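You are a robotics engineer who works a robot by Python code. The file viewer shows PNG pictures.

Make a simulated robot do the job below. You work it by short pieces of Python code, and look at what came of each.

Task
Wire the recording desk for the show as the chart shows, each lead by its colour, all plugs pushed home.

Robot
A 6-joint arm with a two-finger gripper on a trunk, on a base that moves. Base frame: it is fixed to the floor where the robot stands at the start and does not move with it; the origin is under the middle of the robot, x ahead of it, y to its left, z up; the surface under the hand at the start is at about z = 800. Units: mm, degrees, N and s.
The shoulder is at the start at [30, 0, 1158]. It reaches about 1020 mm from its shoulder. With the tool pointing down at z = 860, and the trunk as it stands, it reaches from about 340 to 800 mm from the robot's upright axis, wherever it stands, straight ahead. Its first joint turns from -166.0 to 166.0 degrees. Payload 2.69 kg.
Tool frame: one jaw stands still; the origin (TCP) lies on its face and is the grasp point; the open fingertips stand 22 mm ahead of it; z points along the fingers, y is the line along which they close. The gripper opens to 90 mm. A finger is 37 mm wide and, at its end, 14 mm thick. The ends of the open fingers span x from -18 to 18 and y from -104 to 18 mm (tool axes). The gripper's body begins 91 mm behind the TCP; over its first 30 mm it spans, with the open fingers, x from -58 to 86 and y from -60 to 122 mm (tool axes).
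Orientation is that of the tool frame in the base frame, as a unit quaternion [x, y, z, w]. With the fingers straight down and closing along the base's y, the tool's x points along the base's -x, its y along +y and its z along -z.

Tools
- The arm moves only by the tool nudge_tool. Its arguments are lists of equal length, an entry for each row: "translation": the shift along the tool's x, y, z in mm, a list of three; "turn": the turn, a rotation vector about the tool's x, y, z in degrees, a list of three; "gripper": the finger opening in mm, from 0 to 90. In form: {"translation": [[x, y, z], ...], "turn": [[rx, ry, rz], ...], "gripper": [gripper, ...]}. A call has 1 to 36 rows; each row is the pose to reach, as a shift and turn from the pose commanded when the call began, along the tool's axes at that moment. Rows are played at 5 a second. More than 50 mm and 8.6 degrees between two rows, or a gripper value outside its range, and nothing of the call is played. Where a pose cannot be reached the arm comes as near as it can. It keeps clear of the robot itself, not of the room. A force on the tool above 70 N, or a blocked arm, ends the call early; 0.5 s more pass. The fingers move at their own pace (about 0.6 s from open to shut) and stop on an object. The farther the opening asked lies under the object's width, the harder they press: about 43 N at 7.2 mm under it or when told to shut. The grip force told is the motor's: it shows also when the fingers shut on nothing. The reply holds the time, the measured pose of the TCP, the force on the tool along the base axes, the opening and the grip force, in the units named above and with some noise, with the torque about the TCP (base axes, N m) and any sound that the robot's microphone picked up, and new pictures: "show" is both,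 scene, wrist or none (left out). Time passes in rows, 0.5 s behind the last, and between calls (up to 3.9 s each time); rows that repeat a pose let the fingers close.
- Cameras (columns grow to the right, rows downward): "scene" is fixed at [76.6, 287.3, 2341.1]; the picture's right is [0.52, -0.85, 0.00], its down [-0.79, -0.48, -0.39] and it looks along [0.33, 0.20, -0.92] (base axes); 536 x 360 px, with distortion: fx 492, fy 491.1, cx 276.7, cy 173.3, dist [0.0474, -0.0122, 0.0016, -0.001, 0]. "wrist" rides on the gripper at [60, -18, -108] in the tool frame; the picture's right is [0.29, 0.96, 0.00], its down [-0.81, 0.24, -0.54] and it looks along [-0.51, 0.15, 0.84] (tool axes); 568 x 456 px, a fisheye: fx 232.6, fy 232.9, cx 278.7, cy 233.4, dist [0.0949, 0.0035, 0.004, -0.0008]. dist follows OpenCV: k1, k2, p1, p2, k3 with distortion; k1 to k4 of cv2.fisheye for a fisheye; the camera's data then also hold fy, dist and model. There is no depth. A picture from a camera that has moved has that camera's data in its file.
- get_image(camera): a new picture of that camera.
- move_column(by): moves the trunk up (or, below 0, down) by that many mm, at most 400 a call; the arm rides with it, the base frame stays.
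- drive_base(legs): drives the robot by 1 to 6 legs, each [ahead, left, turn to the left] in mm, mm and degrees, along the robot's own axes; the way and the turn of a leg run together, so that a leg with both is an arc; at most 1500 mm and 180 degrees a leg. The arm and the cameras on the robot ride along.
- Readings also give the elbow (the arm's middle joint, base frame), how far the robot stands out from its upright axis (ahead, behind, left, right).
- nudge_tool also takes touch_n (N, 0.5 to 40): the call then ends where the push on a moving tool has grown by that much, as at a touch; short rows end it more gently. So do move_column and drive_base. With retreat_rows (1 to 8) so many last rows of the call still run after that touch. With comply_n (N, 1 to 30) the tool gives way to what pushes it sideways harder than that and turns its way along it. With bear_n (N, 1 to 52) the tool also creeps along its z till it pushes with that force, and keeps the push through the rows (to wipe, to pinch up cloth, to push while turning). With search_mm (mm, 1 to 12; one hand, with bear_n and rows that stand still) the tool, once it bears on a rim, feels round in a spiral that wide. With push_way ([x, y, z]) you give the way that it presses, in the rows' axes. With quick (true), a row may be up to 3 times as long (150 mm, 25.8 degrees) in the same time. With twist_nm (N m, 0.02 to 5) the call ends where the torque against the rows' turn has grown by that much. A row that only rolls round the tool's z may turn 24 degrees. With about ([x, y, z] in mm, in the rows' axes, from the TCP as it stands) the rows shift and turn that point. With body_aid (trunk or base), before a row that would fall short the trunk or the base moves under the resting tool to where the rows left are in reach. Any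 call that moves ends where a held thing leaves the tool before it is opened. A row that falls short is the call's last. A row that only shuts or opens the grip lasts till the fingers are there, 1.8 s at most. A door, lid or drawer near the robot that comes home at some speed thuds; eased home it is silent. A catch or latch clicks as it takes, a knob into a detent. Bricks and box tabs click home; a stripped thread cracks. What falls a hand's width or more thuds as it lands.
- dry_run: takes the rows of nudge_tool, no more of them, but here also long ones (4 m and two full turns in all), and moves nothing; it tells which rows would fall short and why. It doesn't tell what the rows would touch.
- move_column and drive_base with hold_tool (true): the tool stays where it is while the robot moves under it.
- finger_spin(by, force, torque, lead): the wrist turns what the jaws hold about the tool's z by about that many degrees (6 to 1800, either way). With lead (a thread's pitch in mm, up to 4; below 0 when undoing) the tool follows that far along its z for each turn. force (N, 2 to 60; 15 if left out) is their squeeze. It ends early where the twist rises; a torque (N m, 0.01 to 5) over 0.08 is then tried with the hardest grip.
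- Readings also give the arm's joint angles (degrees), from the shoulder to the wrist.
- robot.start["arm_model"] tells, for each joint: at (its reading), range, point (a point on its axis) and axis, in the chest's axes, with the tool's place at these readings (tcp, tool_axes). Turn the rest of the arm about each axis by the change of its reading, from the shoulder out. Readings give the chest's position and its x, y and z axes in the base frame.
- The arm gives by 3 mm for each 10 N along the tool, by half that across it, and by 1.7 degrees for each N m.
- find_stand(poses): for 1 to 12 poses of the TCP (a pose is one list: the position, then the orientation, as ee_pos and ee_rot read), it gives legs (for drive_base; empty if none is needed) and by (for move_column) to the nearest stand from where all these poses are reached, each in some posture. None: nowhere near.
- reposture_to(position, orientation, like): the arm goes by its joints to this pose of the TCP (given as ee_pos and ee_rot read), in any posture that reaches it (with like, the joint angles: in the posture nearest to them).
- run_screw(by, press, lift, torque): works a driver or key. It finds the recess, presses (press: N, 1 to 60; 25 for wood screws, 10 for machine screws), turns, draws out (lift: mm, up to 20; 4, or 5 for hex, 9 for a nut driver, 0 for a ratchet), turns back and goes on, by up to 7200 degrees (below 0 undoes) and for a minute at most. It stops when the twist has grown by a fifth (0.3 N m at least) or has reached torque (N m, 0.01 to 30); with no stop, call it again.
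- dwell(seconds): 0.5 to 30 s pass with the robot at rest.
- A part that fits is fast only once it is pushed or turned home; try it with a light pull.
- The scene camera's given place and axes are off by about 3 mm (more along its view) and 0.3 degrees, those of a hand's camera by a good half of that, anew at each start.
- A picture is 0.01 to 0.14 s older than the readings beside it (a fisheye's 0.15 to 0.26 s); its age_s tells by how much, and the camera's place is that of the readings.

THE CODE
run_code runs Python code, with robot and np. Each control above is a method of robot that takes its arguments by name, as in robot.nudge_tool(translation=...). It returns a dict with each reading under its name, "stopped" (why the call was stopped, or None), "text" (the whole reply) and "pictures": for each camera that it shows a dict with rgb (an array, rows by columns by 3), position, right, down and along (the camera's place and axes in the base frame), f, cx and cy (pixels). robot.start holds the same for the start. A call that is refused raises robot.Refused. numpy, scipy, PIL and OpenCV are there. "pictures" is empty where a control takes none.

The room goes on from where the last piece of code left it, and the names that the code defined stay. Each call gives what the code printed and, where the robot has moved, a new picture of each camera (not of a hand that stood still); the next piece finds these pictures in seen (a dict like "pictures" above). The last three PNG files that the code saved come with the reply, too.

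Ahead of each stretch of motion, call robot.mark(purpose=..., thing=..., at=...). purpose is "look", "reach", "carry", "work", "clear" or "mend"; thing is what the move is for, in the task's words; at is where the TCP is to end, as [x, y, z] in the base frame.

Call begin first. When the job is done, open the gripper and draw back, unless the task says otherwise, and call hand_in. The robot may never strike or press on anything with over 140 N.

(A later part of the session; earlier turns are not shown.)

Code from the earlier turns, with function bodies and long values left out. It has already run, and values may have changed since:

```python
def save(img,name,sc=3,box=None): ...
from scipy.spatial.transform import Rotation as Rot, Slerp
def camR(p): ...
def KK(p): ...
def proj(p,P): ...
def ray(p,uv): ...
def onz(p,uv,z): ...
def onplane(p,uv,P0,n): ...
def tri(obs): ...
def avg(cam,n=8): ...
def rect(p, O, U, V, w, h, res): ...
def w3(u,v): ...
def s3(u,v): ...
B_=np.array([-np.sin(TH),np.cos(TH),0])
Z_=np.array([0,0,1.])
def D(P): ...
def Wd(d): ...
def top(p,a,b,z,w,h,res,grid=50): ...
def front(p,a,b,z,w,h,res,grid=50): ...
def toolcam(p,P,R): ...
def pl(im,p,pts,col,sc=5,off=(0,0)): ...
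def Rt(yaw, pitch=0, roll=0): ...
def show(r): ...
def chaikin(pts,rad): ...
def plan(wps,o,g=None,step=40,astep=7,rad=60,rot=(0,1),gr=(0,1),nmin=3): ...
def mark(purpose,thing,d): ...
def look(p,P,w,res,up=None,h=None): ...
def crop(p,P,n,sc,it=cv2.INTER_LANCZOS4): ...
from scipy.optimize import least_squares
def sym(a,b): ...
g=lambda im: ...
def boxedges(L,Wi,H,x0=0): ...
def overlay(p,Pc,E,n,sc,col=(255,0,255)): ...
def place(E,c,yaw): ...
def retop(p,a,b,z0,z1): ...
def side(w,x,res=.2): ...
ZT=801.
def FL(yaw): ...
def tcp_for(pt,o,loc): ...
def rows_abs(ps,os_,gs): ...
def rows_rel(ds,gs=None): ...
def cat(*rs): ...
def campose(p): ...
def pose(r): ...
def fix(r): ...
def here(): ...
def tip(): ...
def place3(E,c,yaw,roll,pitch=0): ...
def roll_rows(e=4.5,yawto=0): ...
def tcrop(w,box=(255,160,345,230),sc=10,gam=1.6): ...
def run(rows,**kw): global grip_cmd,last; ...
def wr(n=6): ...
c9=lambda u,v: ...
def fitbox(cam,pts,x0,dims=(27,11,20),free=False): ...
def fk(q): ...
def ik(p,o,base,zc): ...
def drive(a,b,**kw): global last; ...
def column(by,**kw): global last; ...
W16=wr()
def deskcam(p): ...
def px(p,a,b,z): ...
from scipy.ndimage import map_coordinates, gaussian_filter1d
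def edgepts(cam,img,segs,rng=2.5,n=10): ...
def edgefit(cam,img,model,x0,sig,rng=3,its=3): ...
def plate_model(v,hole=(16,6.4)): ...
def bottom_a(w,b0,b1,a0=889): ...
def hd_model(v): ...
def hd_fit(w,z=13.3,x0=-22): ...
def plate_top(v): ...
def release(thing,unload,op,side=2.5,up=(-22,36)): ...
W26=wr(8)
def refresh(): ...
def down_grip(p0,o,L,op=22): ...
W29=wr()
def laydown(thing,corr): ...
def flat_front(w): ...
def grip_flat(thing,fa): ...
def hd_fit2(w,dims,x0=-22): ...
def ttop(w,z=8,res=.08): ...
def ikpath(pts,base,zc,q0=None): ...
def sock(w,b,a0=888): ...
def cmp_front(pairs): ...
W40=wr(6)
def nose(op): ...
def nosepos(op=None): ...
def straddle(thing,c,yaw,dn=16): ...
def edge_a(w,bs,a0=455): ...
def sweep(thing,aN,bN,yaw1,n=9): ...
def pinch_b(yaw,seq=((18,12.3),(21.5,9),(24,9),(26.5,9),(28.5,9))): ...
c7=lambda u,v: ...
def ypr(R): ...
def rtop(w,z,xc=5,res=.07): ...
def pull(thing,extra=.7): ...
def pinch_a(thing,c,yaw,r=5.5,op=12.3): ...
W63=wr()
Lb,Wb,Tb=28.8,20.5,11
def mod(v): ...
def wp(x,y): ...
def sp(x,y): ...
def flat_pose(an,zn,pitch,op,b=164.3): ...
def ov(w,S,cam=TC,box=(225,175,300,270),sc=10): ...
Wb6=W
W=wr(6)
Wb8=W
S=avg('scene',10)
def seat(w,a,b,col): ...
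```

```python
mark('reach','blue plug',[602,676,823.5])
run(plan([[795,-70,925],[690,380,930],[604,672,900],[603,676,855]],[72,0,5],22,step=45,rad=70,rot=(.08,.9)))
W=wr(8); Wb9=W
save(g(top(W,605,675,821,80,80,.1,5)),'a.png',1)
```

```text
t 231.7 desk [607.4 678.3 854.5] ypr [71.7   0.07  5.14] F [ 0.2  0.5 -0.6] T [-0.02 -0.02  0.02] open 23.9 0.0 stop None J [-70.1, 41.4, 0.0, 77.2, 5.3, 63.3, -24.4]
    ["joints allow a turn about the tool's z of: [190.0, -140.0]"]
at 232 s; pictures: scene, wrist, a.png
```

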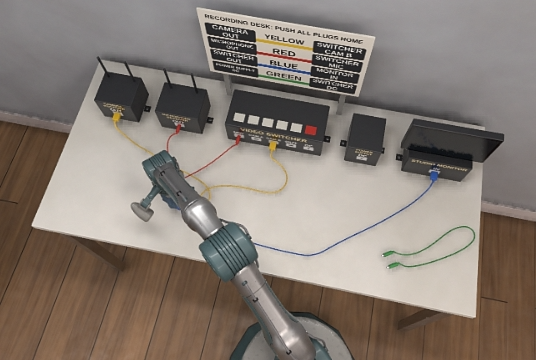

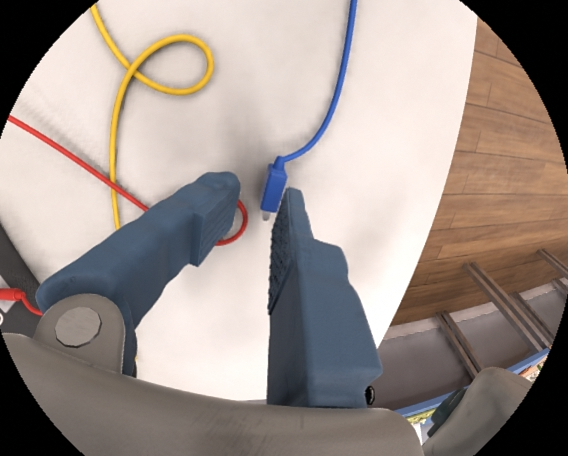

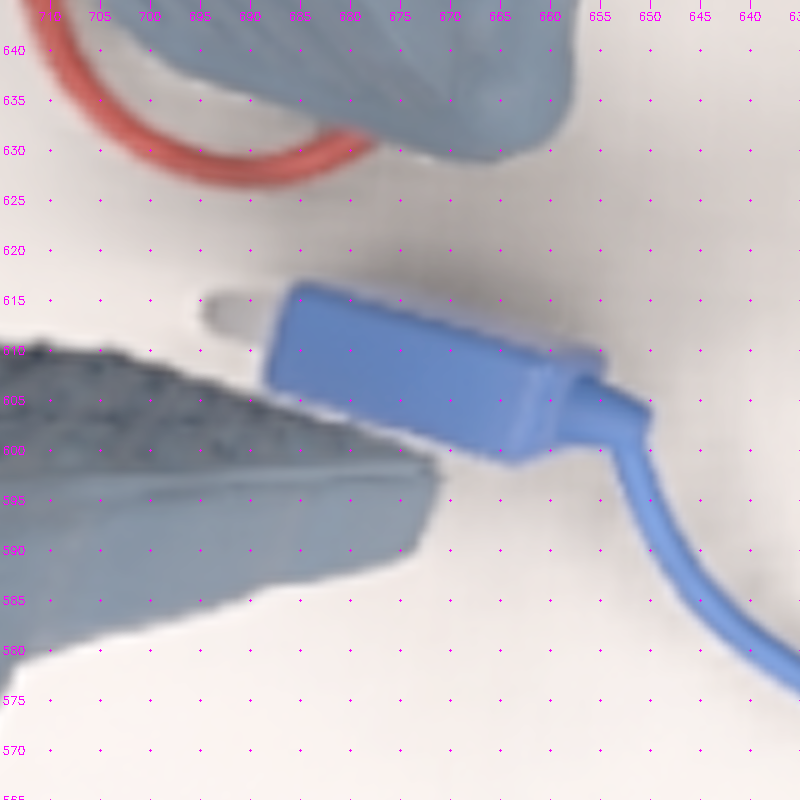

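```python
yaw=73; F,L=FL(yaw); o=[yaw,0,5]; c=np.array([598.6,663.2,ZT+1])+F*13+L*2.5
p0=tcp_for(c,o,[0,0,22]); print(p0)
mark('reach','blue plug',p0)
down_grip(p0,o,L)
W=wr(6); Wb10=W
save(np.hstack([g(ttop(x,1.5)) for x in(W63,W)]),'a.png',1)
```

```text
[601.8437142  675.80228988 823.91628336]
t 235.0 desk [603.3 675.2 822.2] ypr [73.02  0.1   5.22] F [ 0.  -1.4  2.3] T [ 0.03 -0.01  0.04] open 23.9 0.0 stop stopped in row 12: the force on the tool changed by as much as was asked; the commanded pose now lies on the row's line, as far along as the tool got J [-70.3, 42.9, 0.0, 79.8, 5.5, 59.4, -25.9]
    ["joints allow a turn about the tool's z of: [190.0, -140.0]", "stopped in row 12: the force on the tool changed by as much as was asked; the commanded pose now lies on the row's line, as far along as the tool got"]
[601.41520267 675.74330536 800.26572794]
  resid [-0.6 -0.1  0.2] [-0.5 -0.3 -0.3]
t 236.3 desk [603.2 675.1 823.4] ypr [73.02  0.09  5.05] F [0.4 0.5 0.5] T [0.01 0.01 0.01] open 10.9 42.8 stop None J [-70.3, 42.6, 0.0, 80.1, 5.2, 59.1, -25.8]
    ['mean force: [-0.49, -0.12, 0.53]', "joints allow a turn about the tool's z of: [190.0, -140.0]"]
at 236 s; pictures: scene, wrist, a.png
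```

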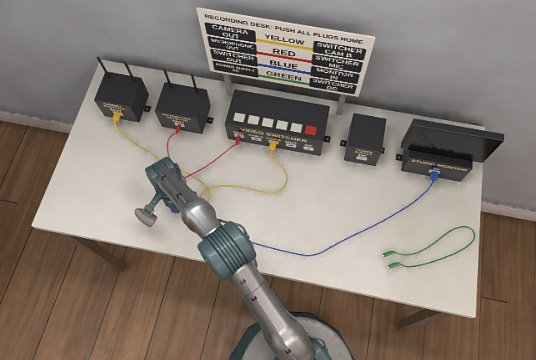

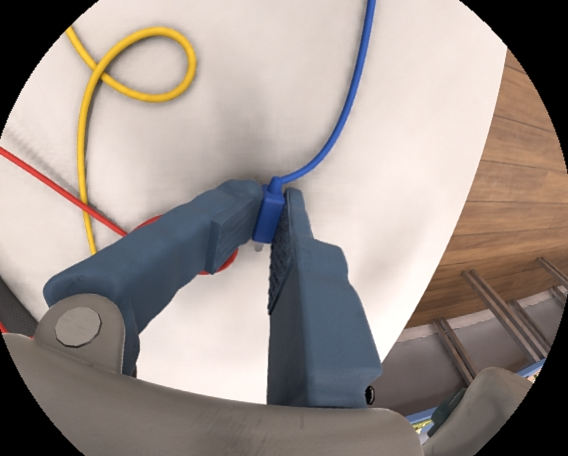

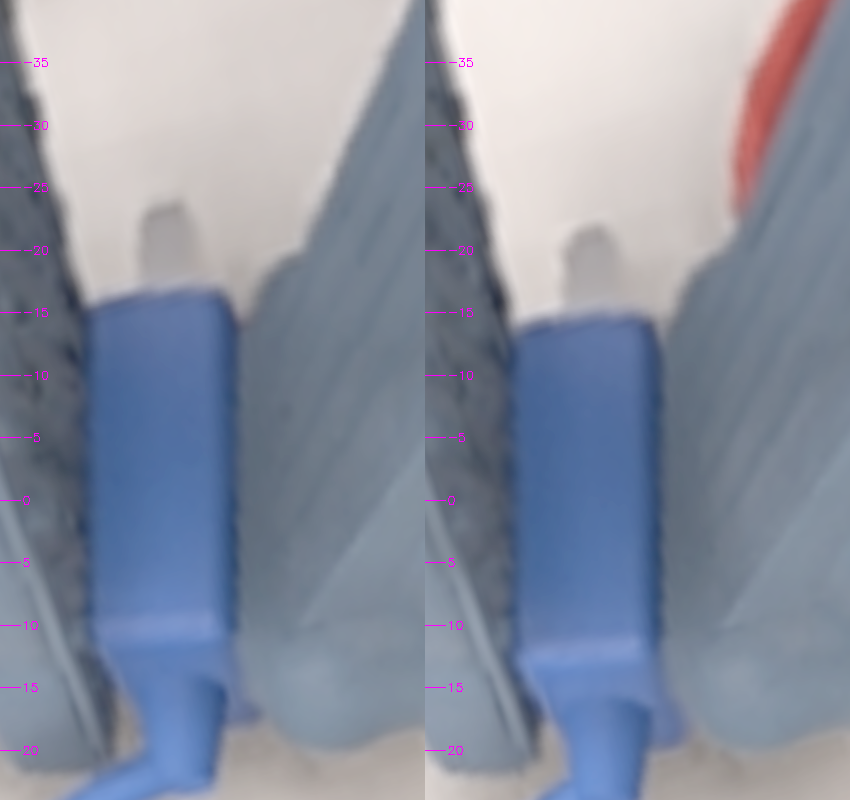

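```python
mark('carry','blue plug',[903.5,141.3,933])
h=here()
run(plan([h+[0,-2,60],[700,520,985],[903,146,992],[903,141.5,939]],[0,0,2],0,step=40,rad=45,rot=(.08,.8)))
W=wr(6); Wb11=W
save(g(top(W,900,150,911,120,100,.125,10)),'a.png',1)
```

```text
resid [0.9 1.2 1.8] [-1.1  1.3  1.3]
t 241.1 desk [903.  141.9 939.5] ypr [ 0.15 -0.05  1.9 ] F [ 0.3 -0.2  0.4] T [-0.02 -0.02  0.02] open 10.9 43.0 stop None J [-17.0, 45.4, 0.0, 56.1, 1.8, 78.4, -4.1]
    ["joints allow a turn about the tool's z of: [170.0, -160.0]"]
at 241 s; pictures: scene, wrist, a.png
```

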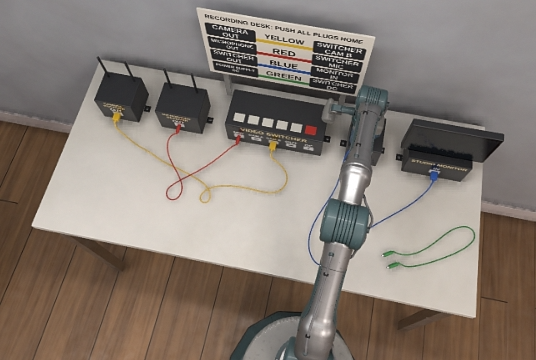

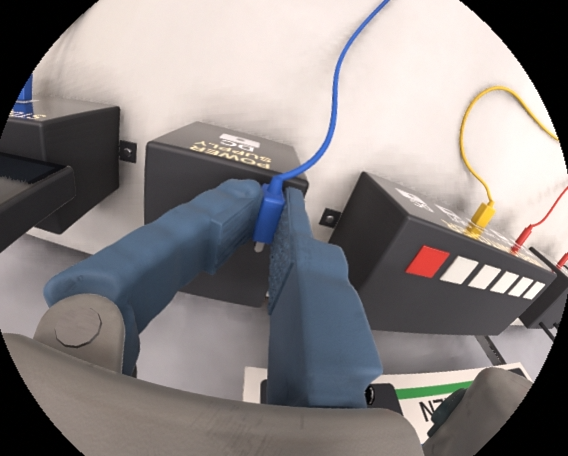

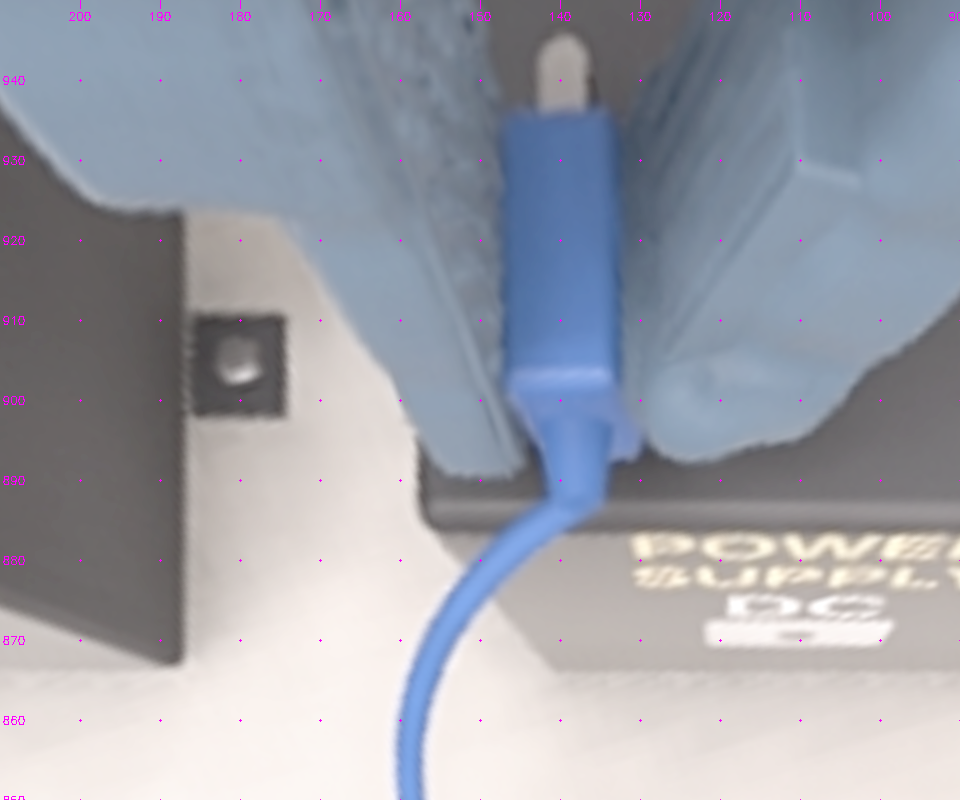

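```python
run(rows_rel([[-min(h,4)/4*.9,-min(h,4)/4*3.4,-h] for h in np.arange(1,11.6,.7)]),touch_n=2)
h=here(); print(h)
W=wr(6); Wb12=W
save(g(top(W,900,150,911,120,100,.125,10)),'a.png',1)
```

```text
t 243.9 desk [899.9 137.7 933.5] ypr [ 0.27 -0.03  1.75] F [0.2 0.3 0.9] T [-0.02  0.01  0.01] open 10.9 42.9 stop stopped in row 12: the force on the tool changed by as much as was asked; the commanded pose now lies on the row's line, as far along as the tool got J [-16.6, 45.2, 0.0, 57.6, 1.8, 77.1, -4.5]
    ["joints allow a turn about the tool's z of: [170.0, -160.0]", "stopped in row 12: the force on the tool changed by as much as was asked; the commanded pose now lies on the row's line, as far along as the tool got"]
[899.92181151 137.67346088 933.46314346]
at 244 s; pictures: scene, wrist, a.png
```

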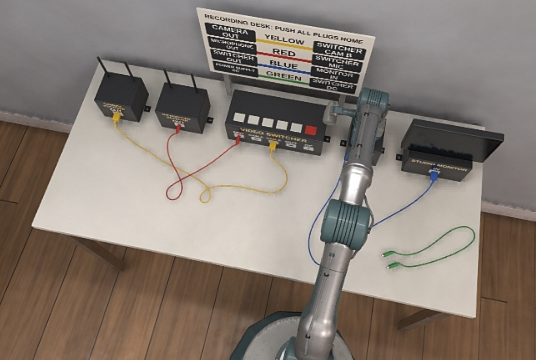

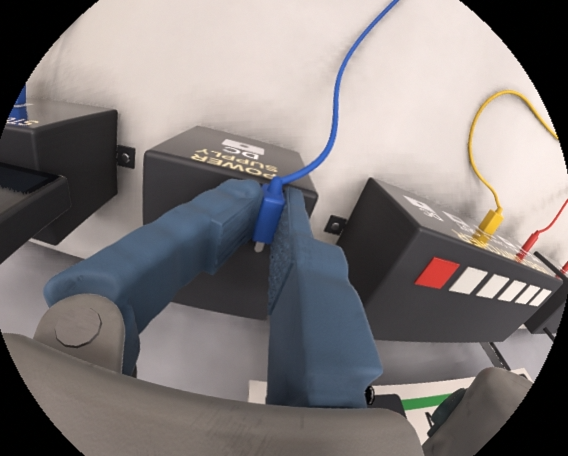

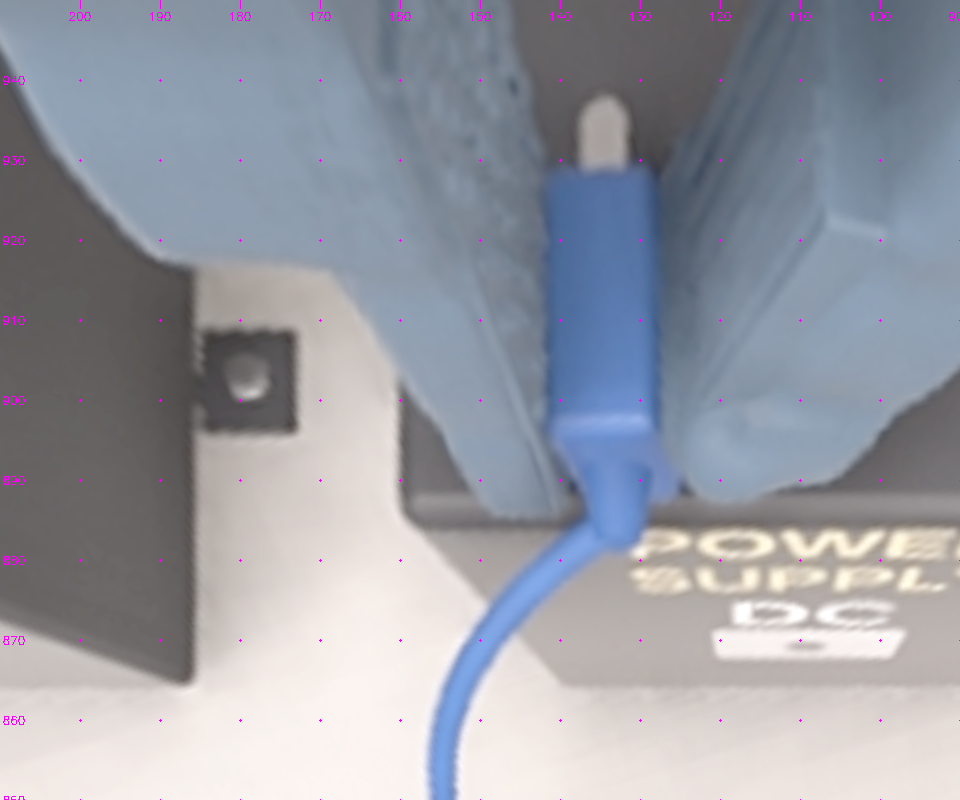

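```python
laydown('blue plug',(3.0,2.4))
W=wr(4)
save(np.hstack([g(top(W,905,150,921.5,70,80,.1,5)),g(top(W,905,150,911,70,80,.1,5))]),'a.png',1)
```

```text
resid [ 2.5  0.2 -1.5] [-0.   1.2 -0.4]
t 246.9 desk [903.4 163.8 931.6] ypr [-0.03 -0.07  1.82] F [-0.4  0.1 -0.2] T [ 0.01 -0.    0.04] open 31.6 0.0 stop None J [-18.7, 45.6, 0.0, 57.1, 2.0, 77.0, -1.9]
    ["joints allow a turn about the tool's z of: [170.0, -170.0]"]
at 247 s; pictures: scene, wrist, a.png
```

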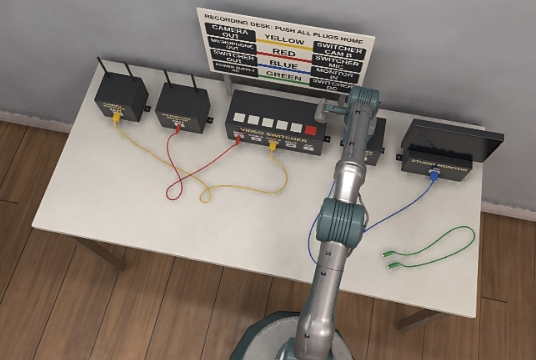

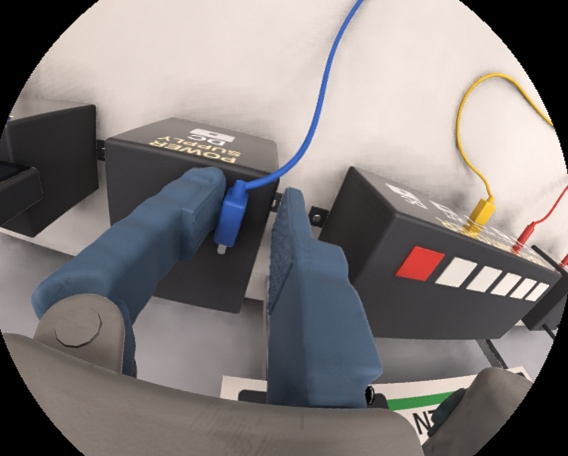

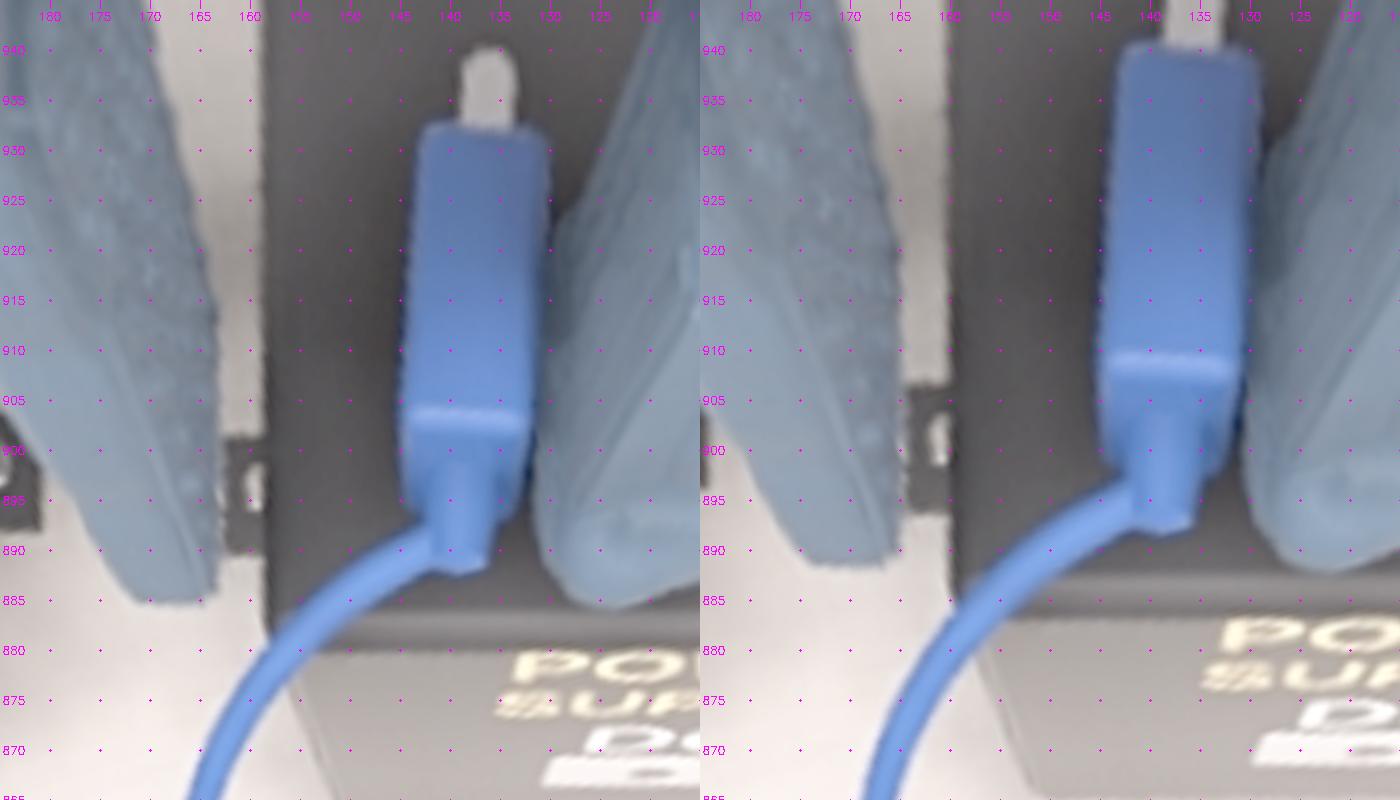

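```python
W=wr(8); Wb13=W; S=avg('scene',6)
save(np.hstack([g(top(W,905,150,931,70,80,.1,5)),g(top(W,905,150,911,70,80,.1,5))]),'a.png',1)
save(top(S,750,150,805,900,700,1.0,100),'b.png',1)
save(g(W['rgb']),'c.png',3,(120,0,420,300)); print(nosepos())
```

```text
[903.35050621 124.03194141 920.23641776]
at 247 s; pictures: a.png, b.png, c.png
```

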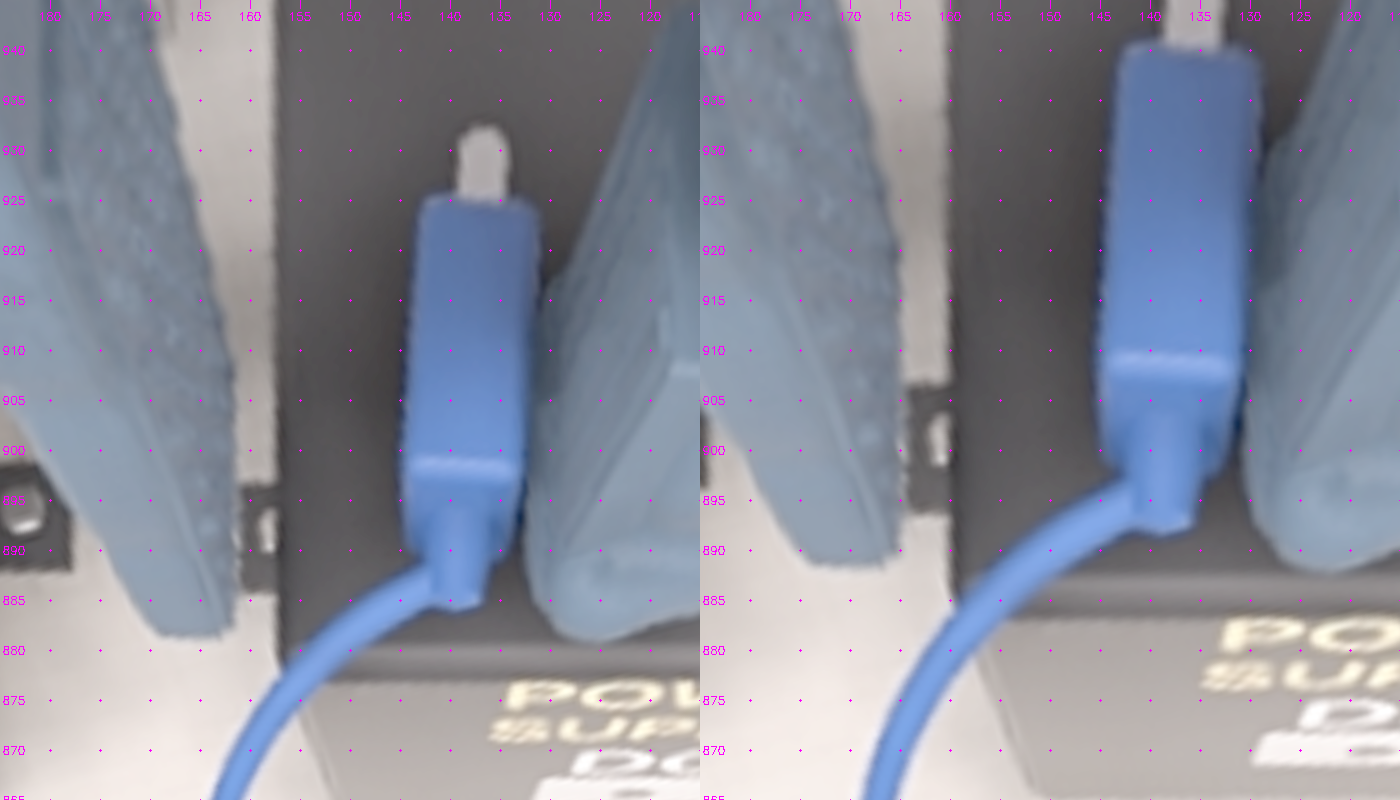

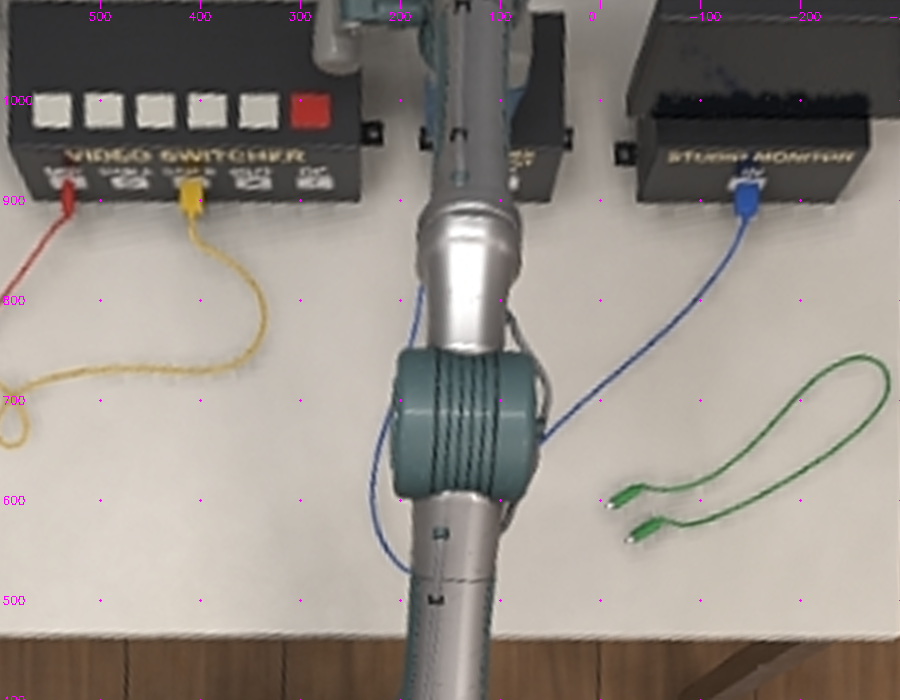

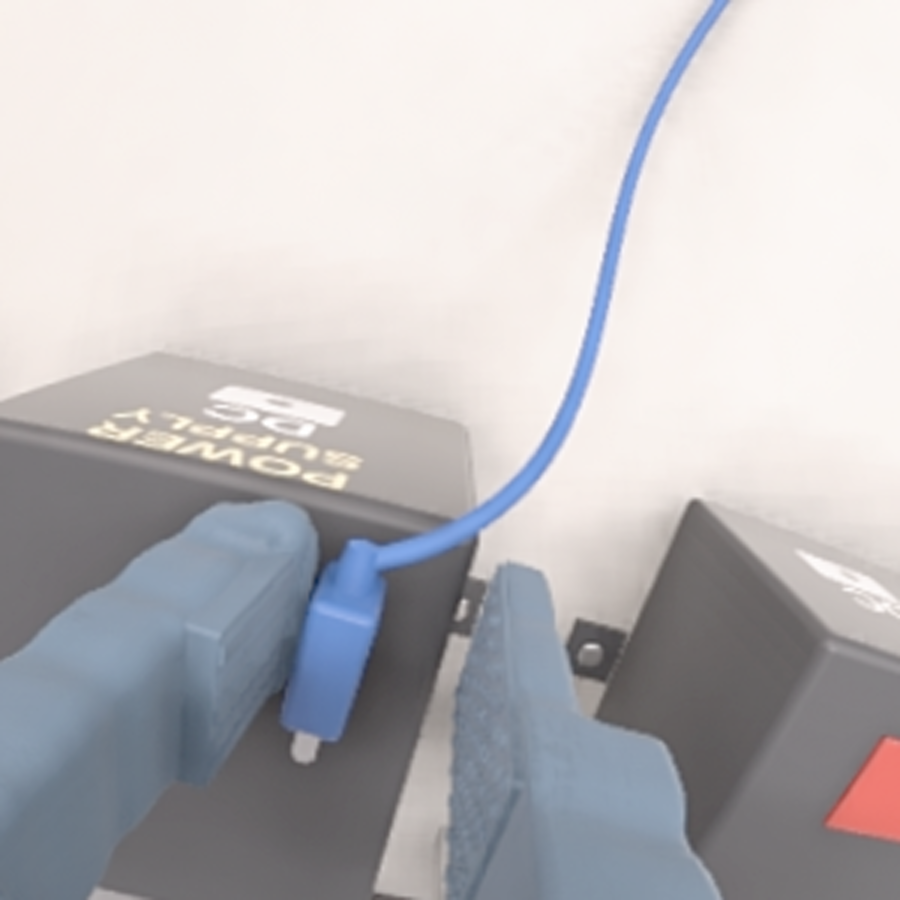

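```python
seq=[(904,924.5,32),(905,928.5,32),(904,928.7,28.5),(902.5,928.7,25),(901,928.7,21.5),(899.5,928.7,18.2)]
ps=[flat_pose(a,z,0,op,164.0-.6*(i<2)) for i,(a,z,op) in enumerate(seq)]
mark('work','blue plug',ps[-1])
run(rows_abs(ps,[[0,0,2]]*len(ps),[s[2] for s in seq]),touch_n=5)
W=wr(8); Wb14=W
save(np.hstack([g(top(W,905,150,921.5,70,80,.1,5)),g(top(W,905,150,911,70,80,.1,5))]),'a.png',1); print(nosepos())
```

```text
resid [0.6 1.2 1.2] [-0.1  1.   0.2]
t 248.5 desk [899.6 164.4 938.3] ypr [0.13 0.08 1.92] F [-0.  -0.6 -0.9] T [-0.   -0.01 -0.02] open 17.8 0.0 stop None J [-18.7, 44.8, 0.0, 57.5, 1.9, 77.7, -2.2]
    ["joints allow a turn about the tool's z of: [170.0, -170.0]"]
[899.63341908 138.68940726 929.07226409]
at 249 s; pictures: scene, wrist, a.png
```

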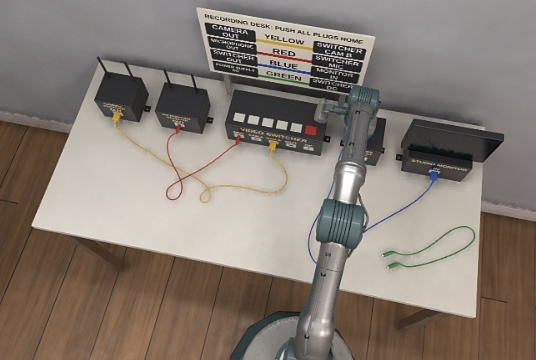

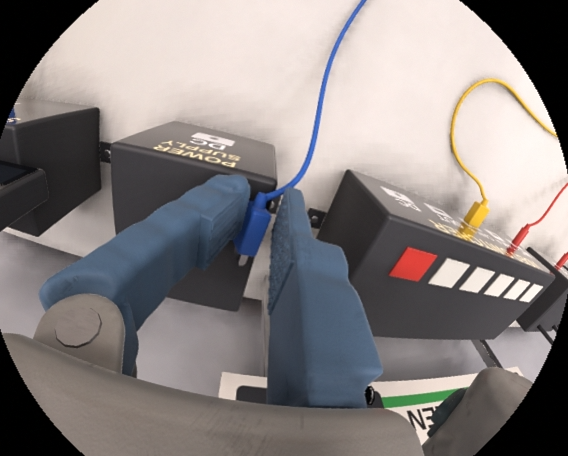

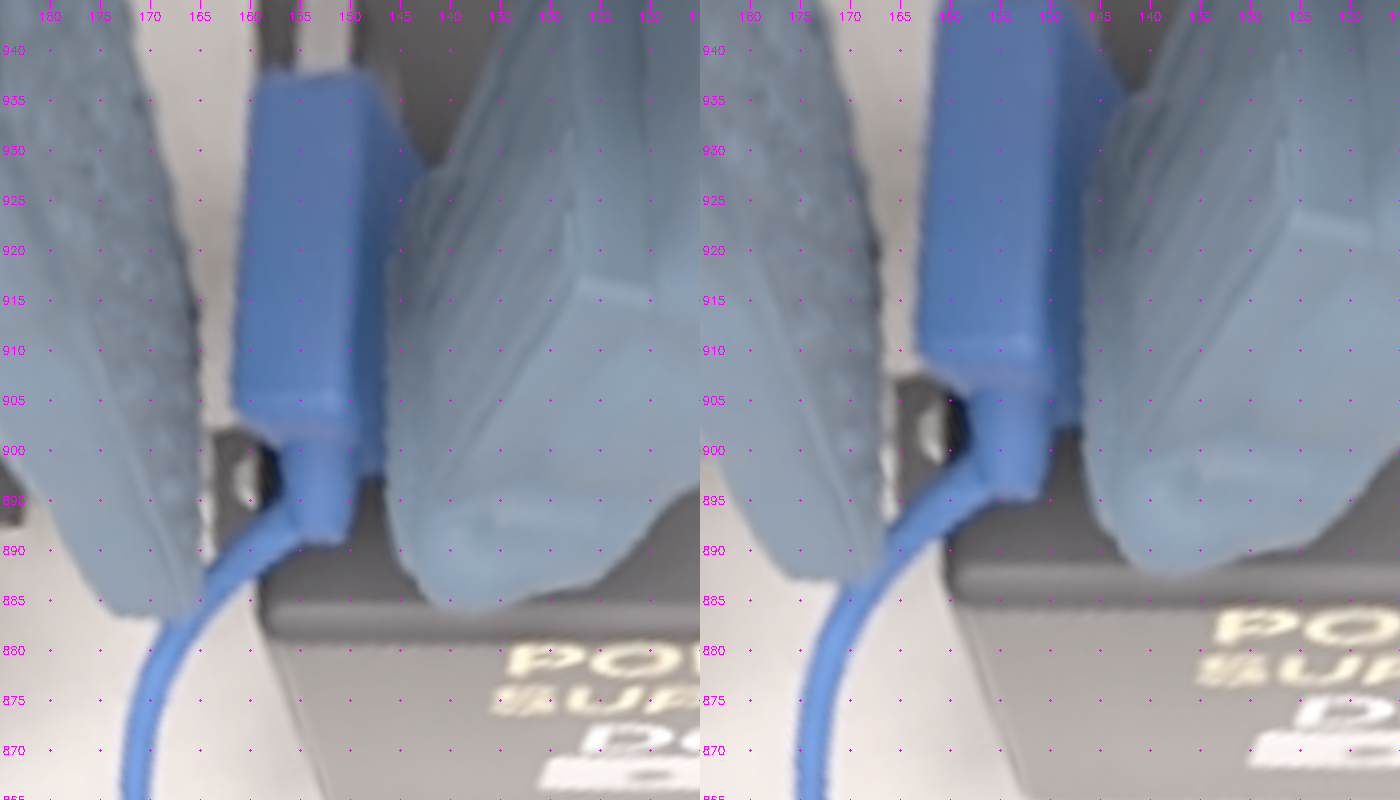

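```python
W=wr(8); cam=deskcam(W)
pts=np.array([[937,160],[937.7,148.5],[903.5,161.8],[905,150],[928,142.5],[891,153.3]])
pix=proj(cam,np.c_[pts,np.full(len(pts),921.5)])
e=.4
M=np.array([[Lb/2-e,Tb/2-e,Wb/2-e],[Lb/2-e,-Tb/2+e,Wb/2-e],[-Lb/2+e,Tb/2-e,Wb/2-e],[-Lb/2+e,-Tb/2+e,Wb/2-e],[Lb/2-e,-Tb/2+e,-Wb/2+e],[-Lb/2-7.5,0,-2.5]])
C8=np.array([[x*Lb/2,y*Tb/2,z*Wb/2] for x in(1,-1) for y in(1,-1) for z in(1,-1)])
cc=lambda v:C8@Rot.from_euler('ZYX',v[3:6],degrees=True).as_matrix().T+v[:3]
r=least_squares(lambda v:np.r_[((proj(cam,mod(v))-pix)*np.array([1,1,1,1,.3,.5])[:,None]).ravel(),cc(v)[:,2].min()-910.5],[912,150,922,-3,0,-25]); print(r.x.round(1),r.fun.round(1)); print(cc(r.x).round(1))
save(g(W['rgb']),'b.png',6,(190,140,330,280))
```

```text
[914.  152.  923.7  -3.7  -7.6 -11.5] [-0.3  0.   0.4  0.3 -1.3  0.6  1.2 -0.8  0.9 -0.8 -0.7  0.1  0.2]
[[927.6 158.5 934.5]
 [930.  154.3 914.5]
 [926.6 147.8 936.6]
 [929.  143.6 916.7]
 [899.1 160.4 930.6]
 [901.5 156.1 910.7]
 [898.1 149.6 932.8]
 [900.5 145.4 912.9]]
at 249 s; pictures: b.png
```

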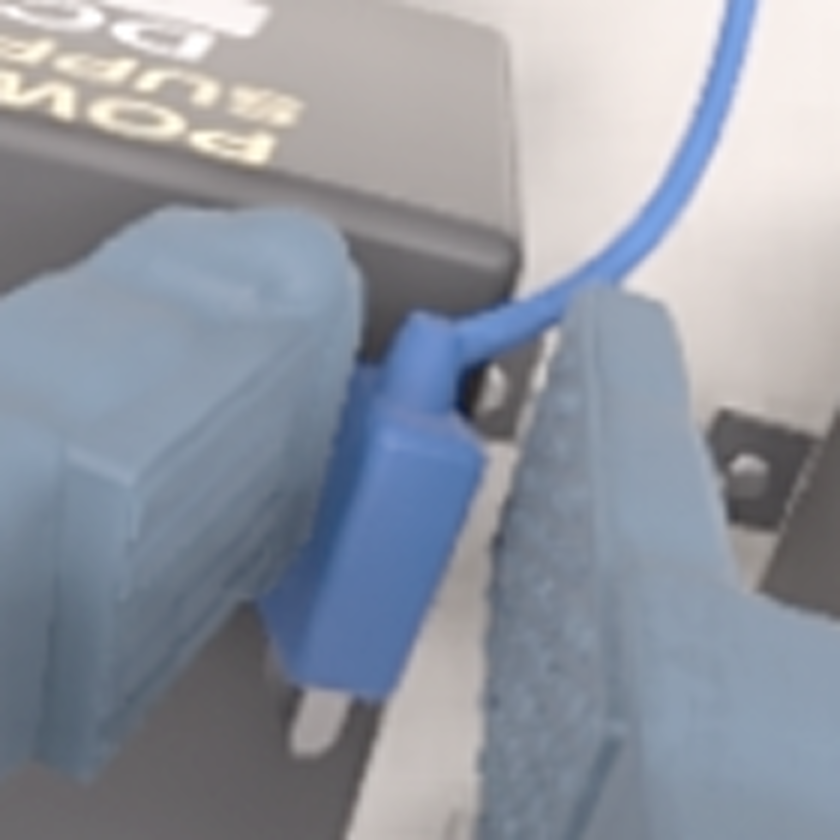

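```python
ps=[[903,163.4,938.3],[908.5,162.5,938],[911.5,161,936.6],[911.5,158.7,935.8],[911.5,158,935.8],[911.5,158,935.8]]
mark('mend','blue plug',ps[-1])
run(rows_abs(np.array(ps),[[0,0,2]]*len(ps),[18.2,18.2,18.2,14,0,0]),touch_n=6)
W=wr(8); Wb15=W
save(np.hstack([g(top(W,905,150,911,70,80,.1,5)),g(ttop(W,4.5)),g(ttop(Wb10,1.5))]),'a.png',1); print(nosepos())
```

```text
resid [ 0.5 -1.2  1.8] [ 0.8 -1.   1.2]
t 250.4 desk [911.7 157.6 936.3] ypr [-0.12 -0.06  2.23] F [0.5 0.1 4.2] T [ 0.01  0.02 -0.02] open 11.6 34.7 stop None J [-18.0, 47.2, 0.0, 53.2, 2.5, 79.3, -2.5]
    ["joints allow a turn about the tool's z of: [170.0, -170.0]"]
[911.70569994 138.3175247  928.65943049]
at 250 s; pictures: scene, wrist, a.png
```

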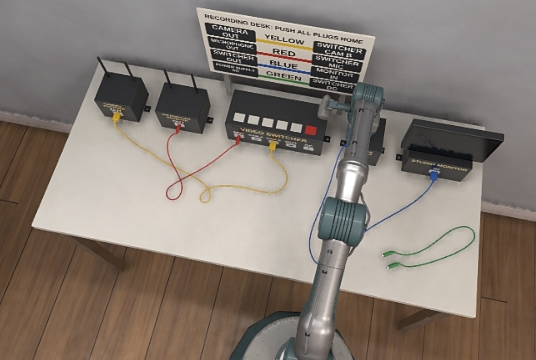

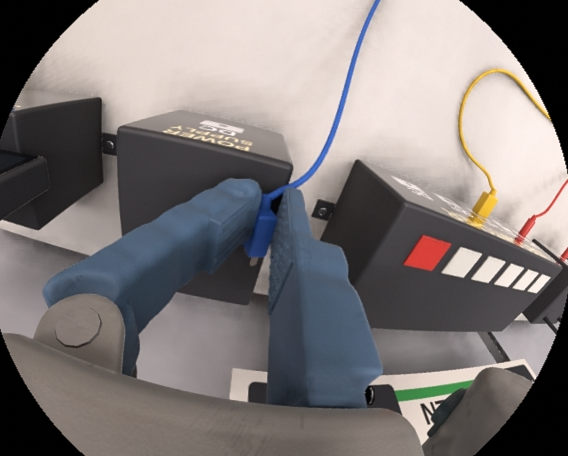

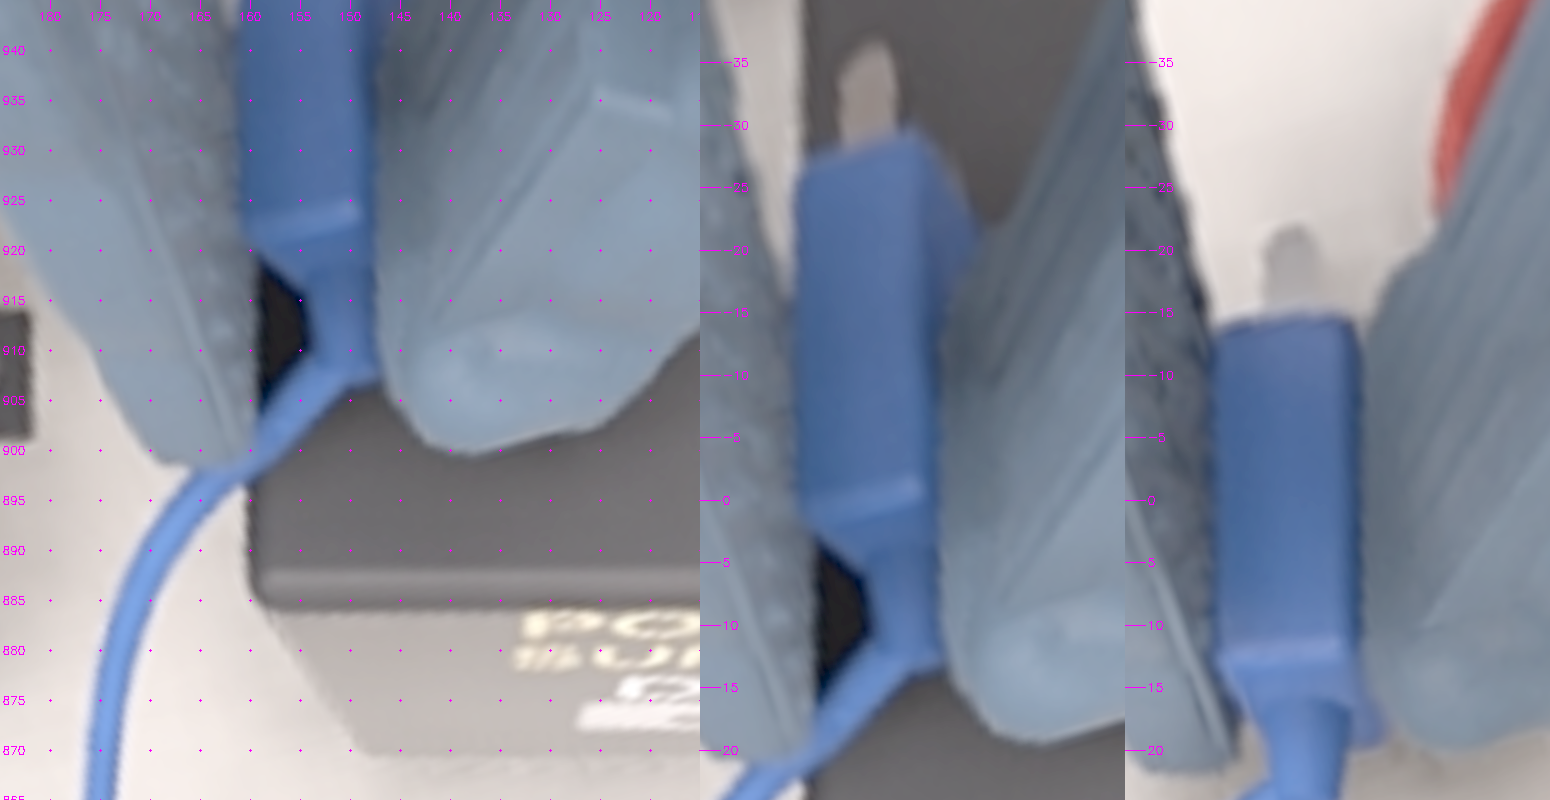

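```python
d=np.array([-20.8,-9.6,.9])
mark('mend','blue plug',here()+d)
run(rows_rel([d*[.08,.08,0]+[0,0,1.4],d*[.3,.3,0]+[0,0,1.8],d*[.6,.6,0]+[0,0,1.8],d*[.87,.87,0]+[0,0,1.5],d]))
W=wr(8); Wb16=W
save(np.hstack([g(top(W,900,150,911,70,80,.1,5)),g(ttop(W,4.5))]),'a.png',1); print(nosepos())
```

```text
resid [ 0.6  0.5 -0.2] [-1.8  0.6  0.6]
t 251.7 desk [890.7 148.2 937.3] ypr [-0.21 -0.19  2.31] F [0.5 0.8 3.6] T [ 0.02 -0.01  0.04] open 11.4 33.0 stop None J [-17.2, 43.0, 0.0, 61.0, 2.5, 75.7, -3.6]
    ["joints allow a turn about the tool's z of: [170.0, -160.0]"]
[890.68188579 129.13581523 929.67150669]
at 252 s; pictures: scene, wrist, a.png
```

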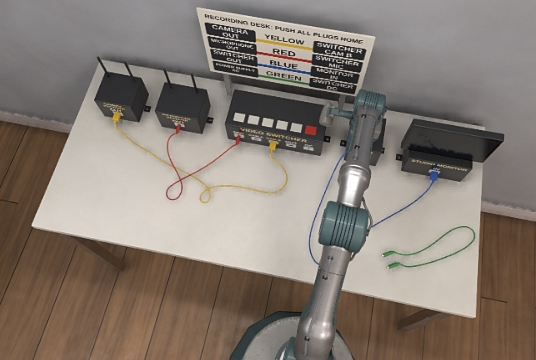

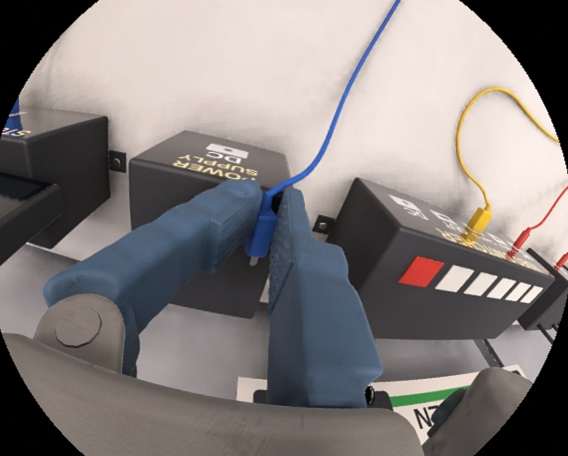

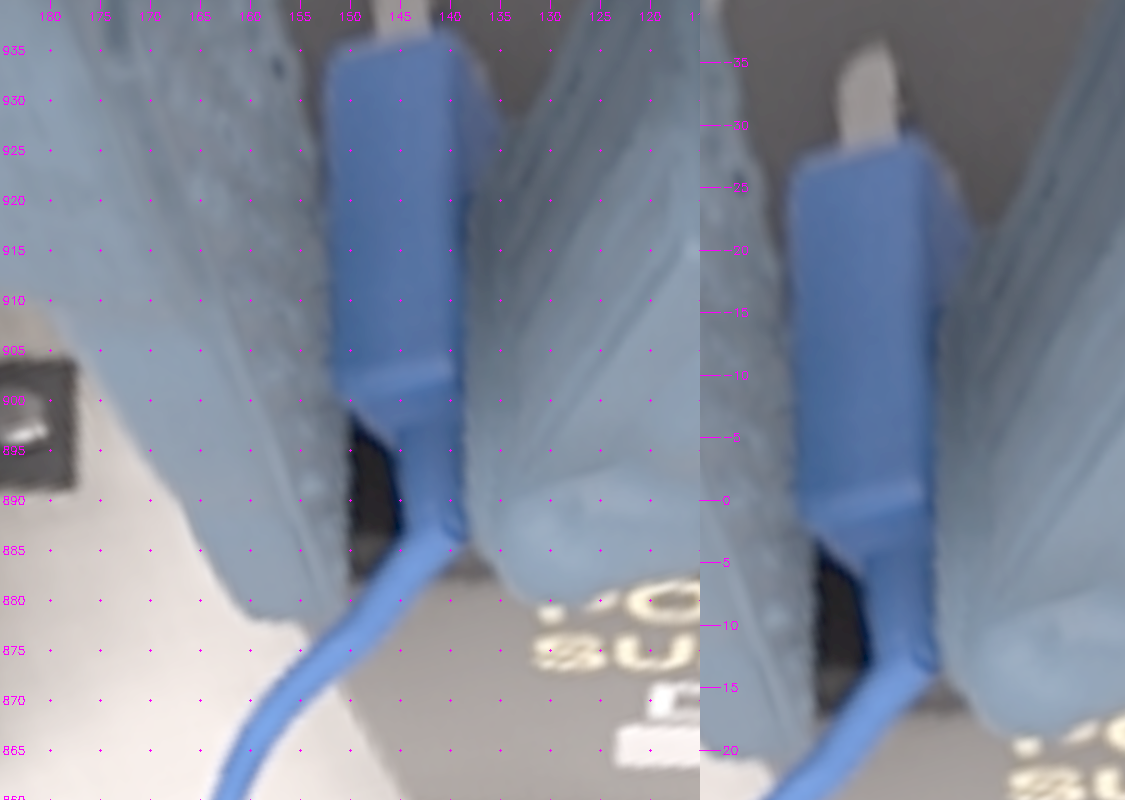

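```python
c=np.array([-2.2,-1.2,0])
ds=[c*.5,c,c,c+[0,1,0],c+[0,4,0],c+[0,7.5,0],c+[0,11,0],c+[0,14,0],c+[0,16.3,0]]
mark('work','blue plug',here()+ds[-1])
run(rows_rel(ds,[0,0]+[15.5]*7))
W=wr(8); Wb17=W
save(np.hstack([g(top(W,900,150,911,70,80,.1,5)),g(top(W,900,150,921.5,70,80,.1,5))]),'a.png',1); print(nosepos())
```

```text
resid [ 0.6  0.4 -2. ] [-1.2  0.4 -0.8]
t 254.2 desk [888.4 163.5 936.8] ypr [-0.24 -0.21  2.27] F [ 0.3 -0.1  1.6] T [-0.03  0.   -0.03] open 15.7 0.1 stop None J [-18.5, 42.6, 0.0, 61.9, 2.4, 75.2, -2.3]
    ["joints allow a turn about the tool's z of: [170.0, -170.0]"]
[888.35471964 139.95914204 927.93270406]
at 254 s; pictures: scene, wrist, a.png
```

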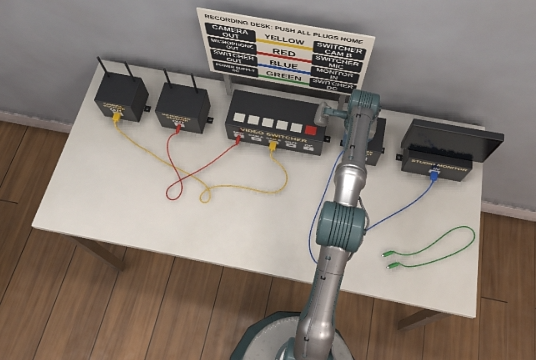

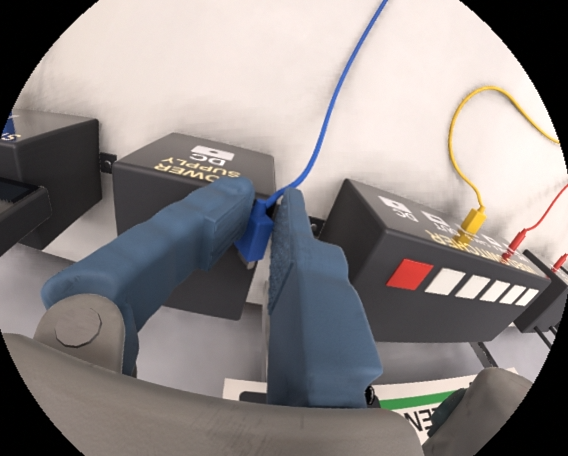

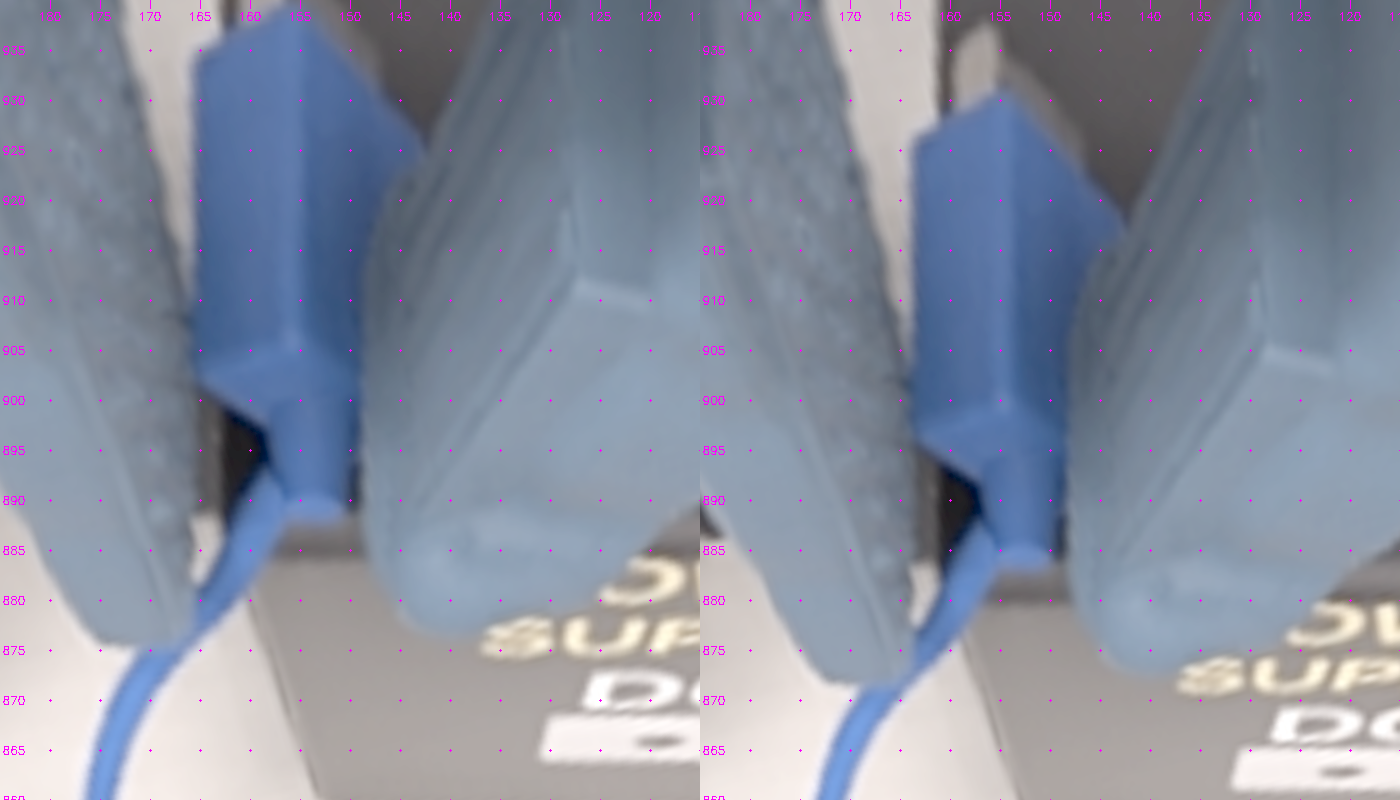

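```python
W=wr(10); Wb17=W; S=avg('scene',10)
save(g(W['rgb']),'a.png',7,(215,140,335,280))
save(g(S['rgb']),'b.png',6,(290,110,400,290))
save(np.hstack([g(x['rgb'][0:280,200:420]) for x in(W16,W29,Wb12)]),'c.png',2.3)
```

```text
at 254 s; pictures: a.png, b.png, c.png
```

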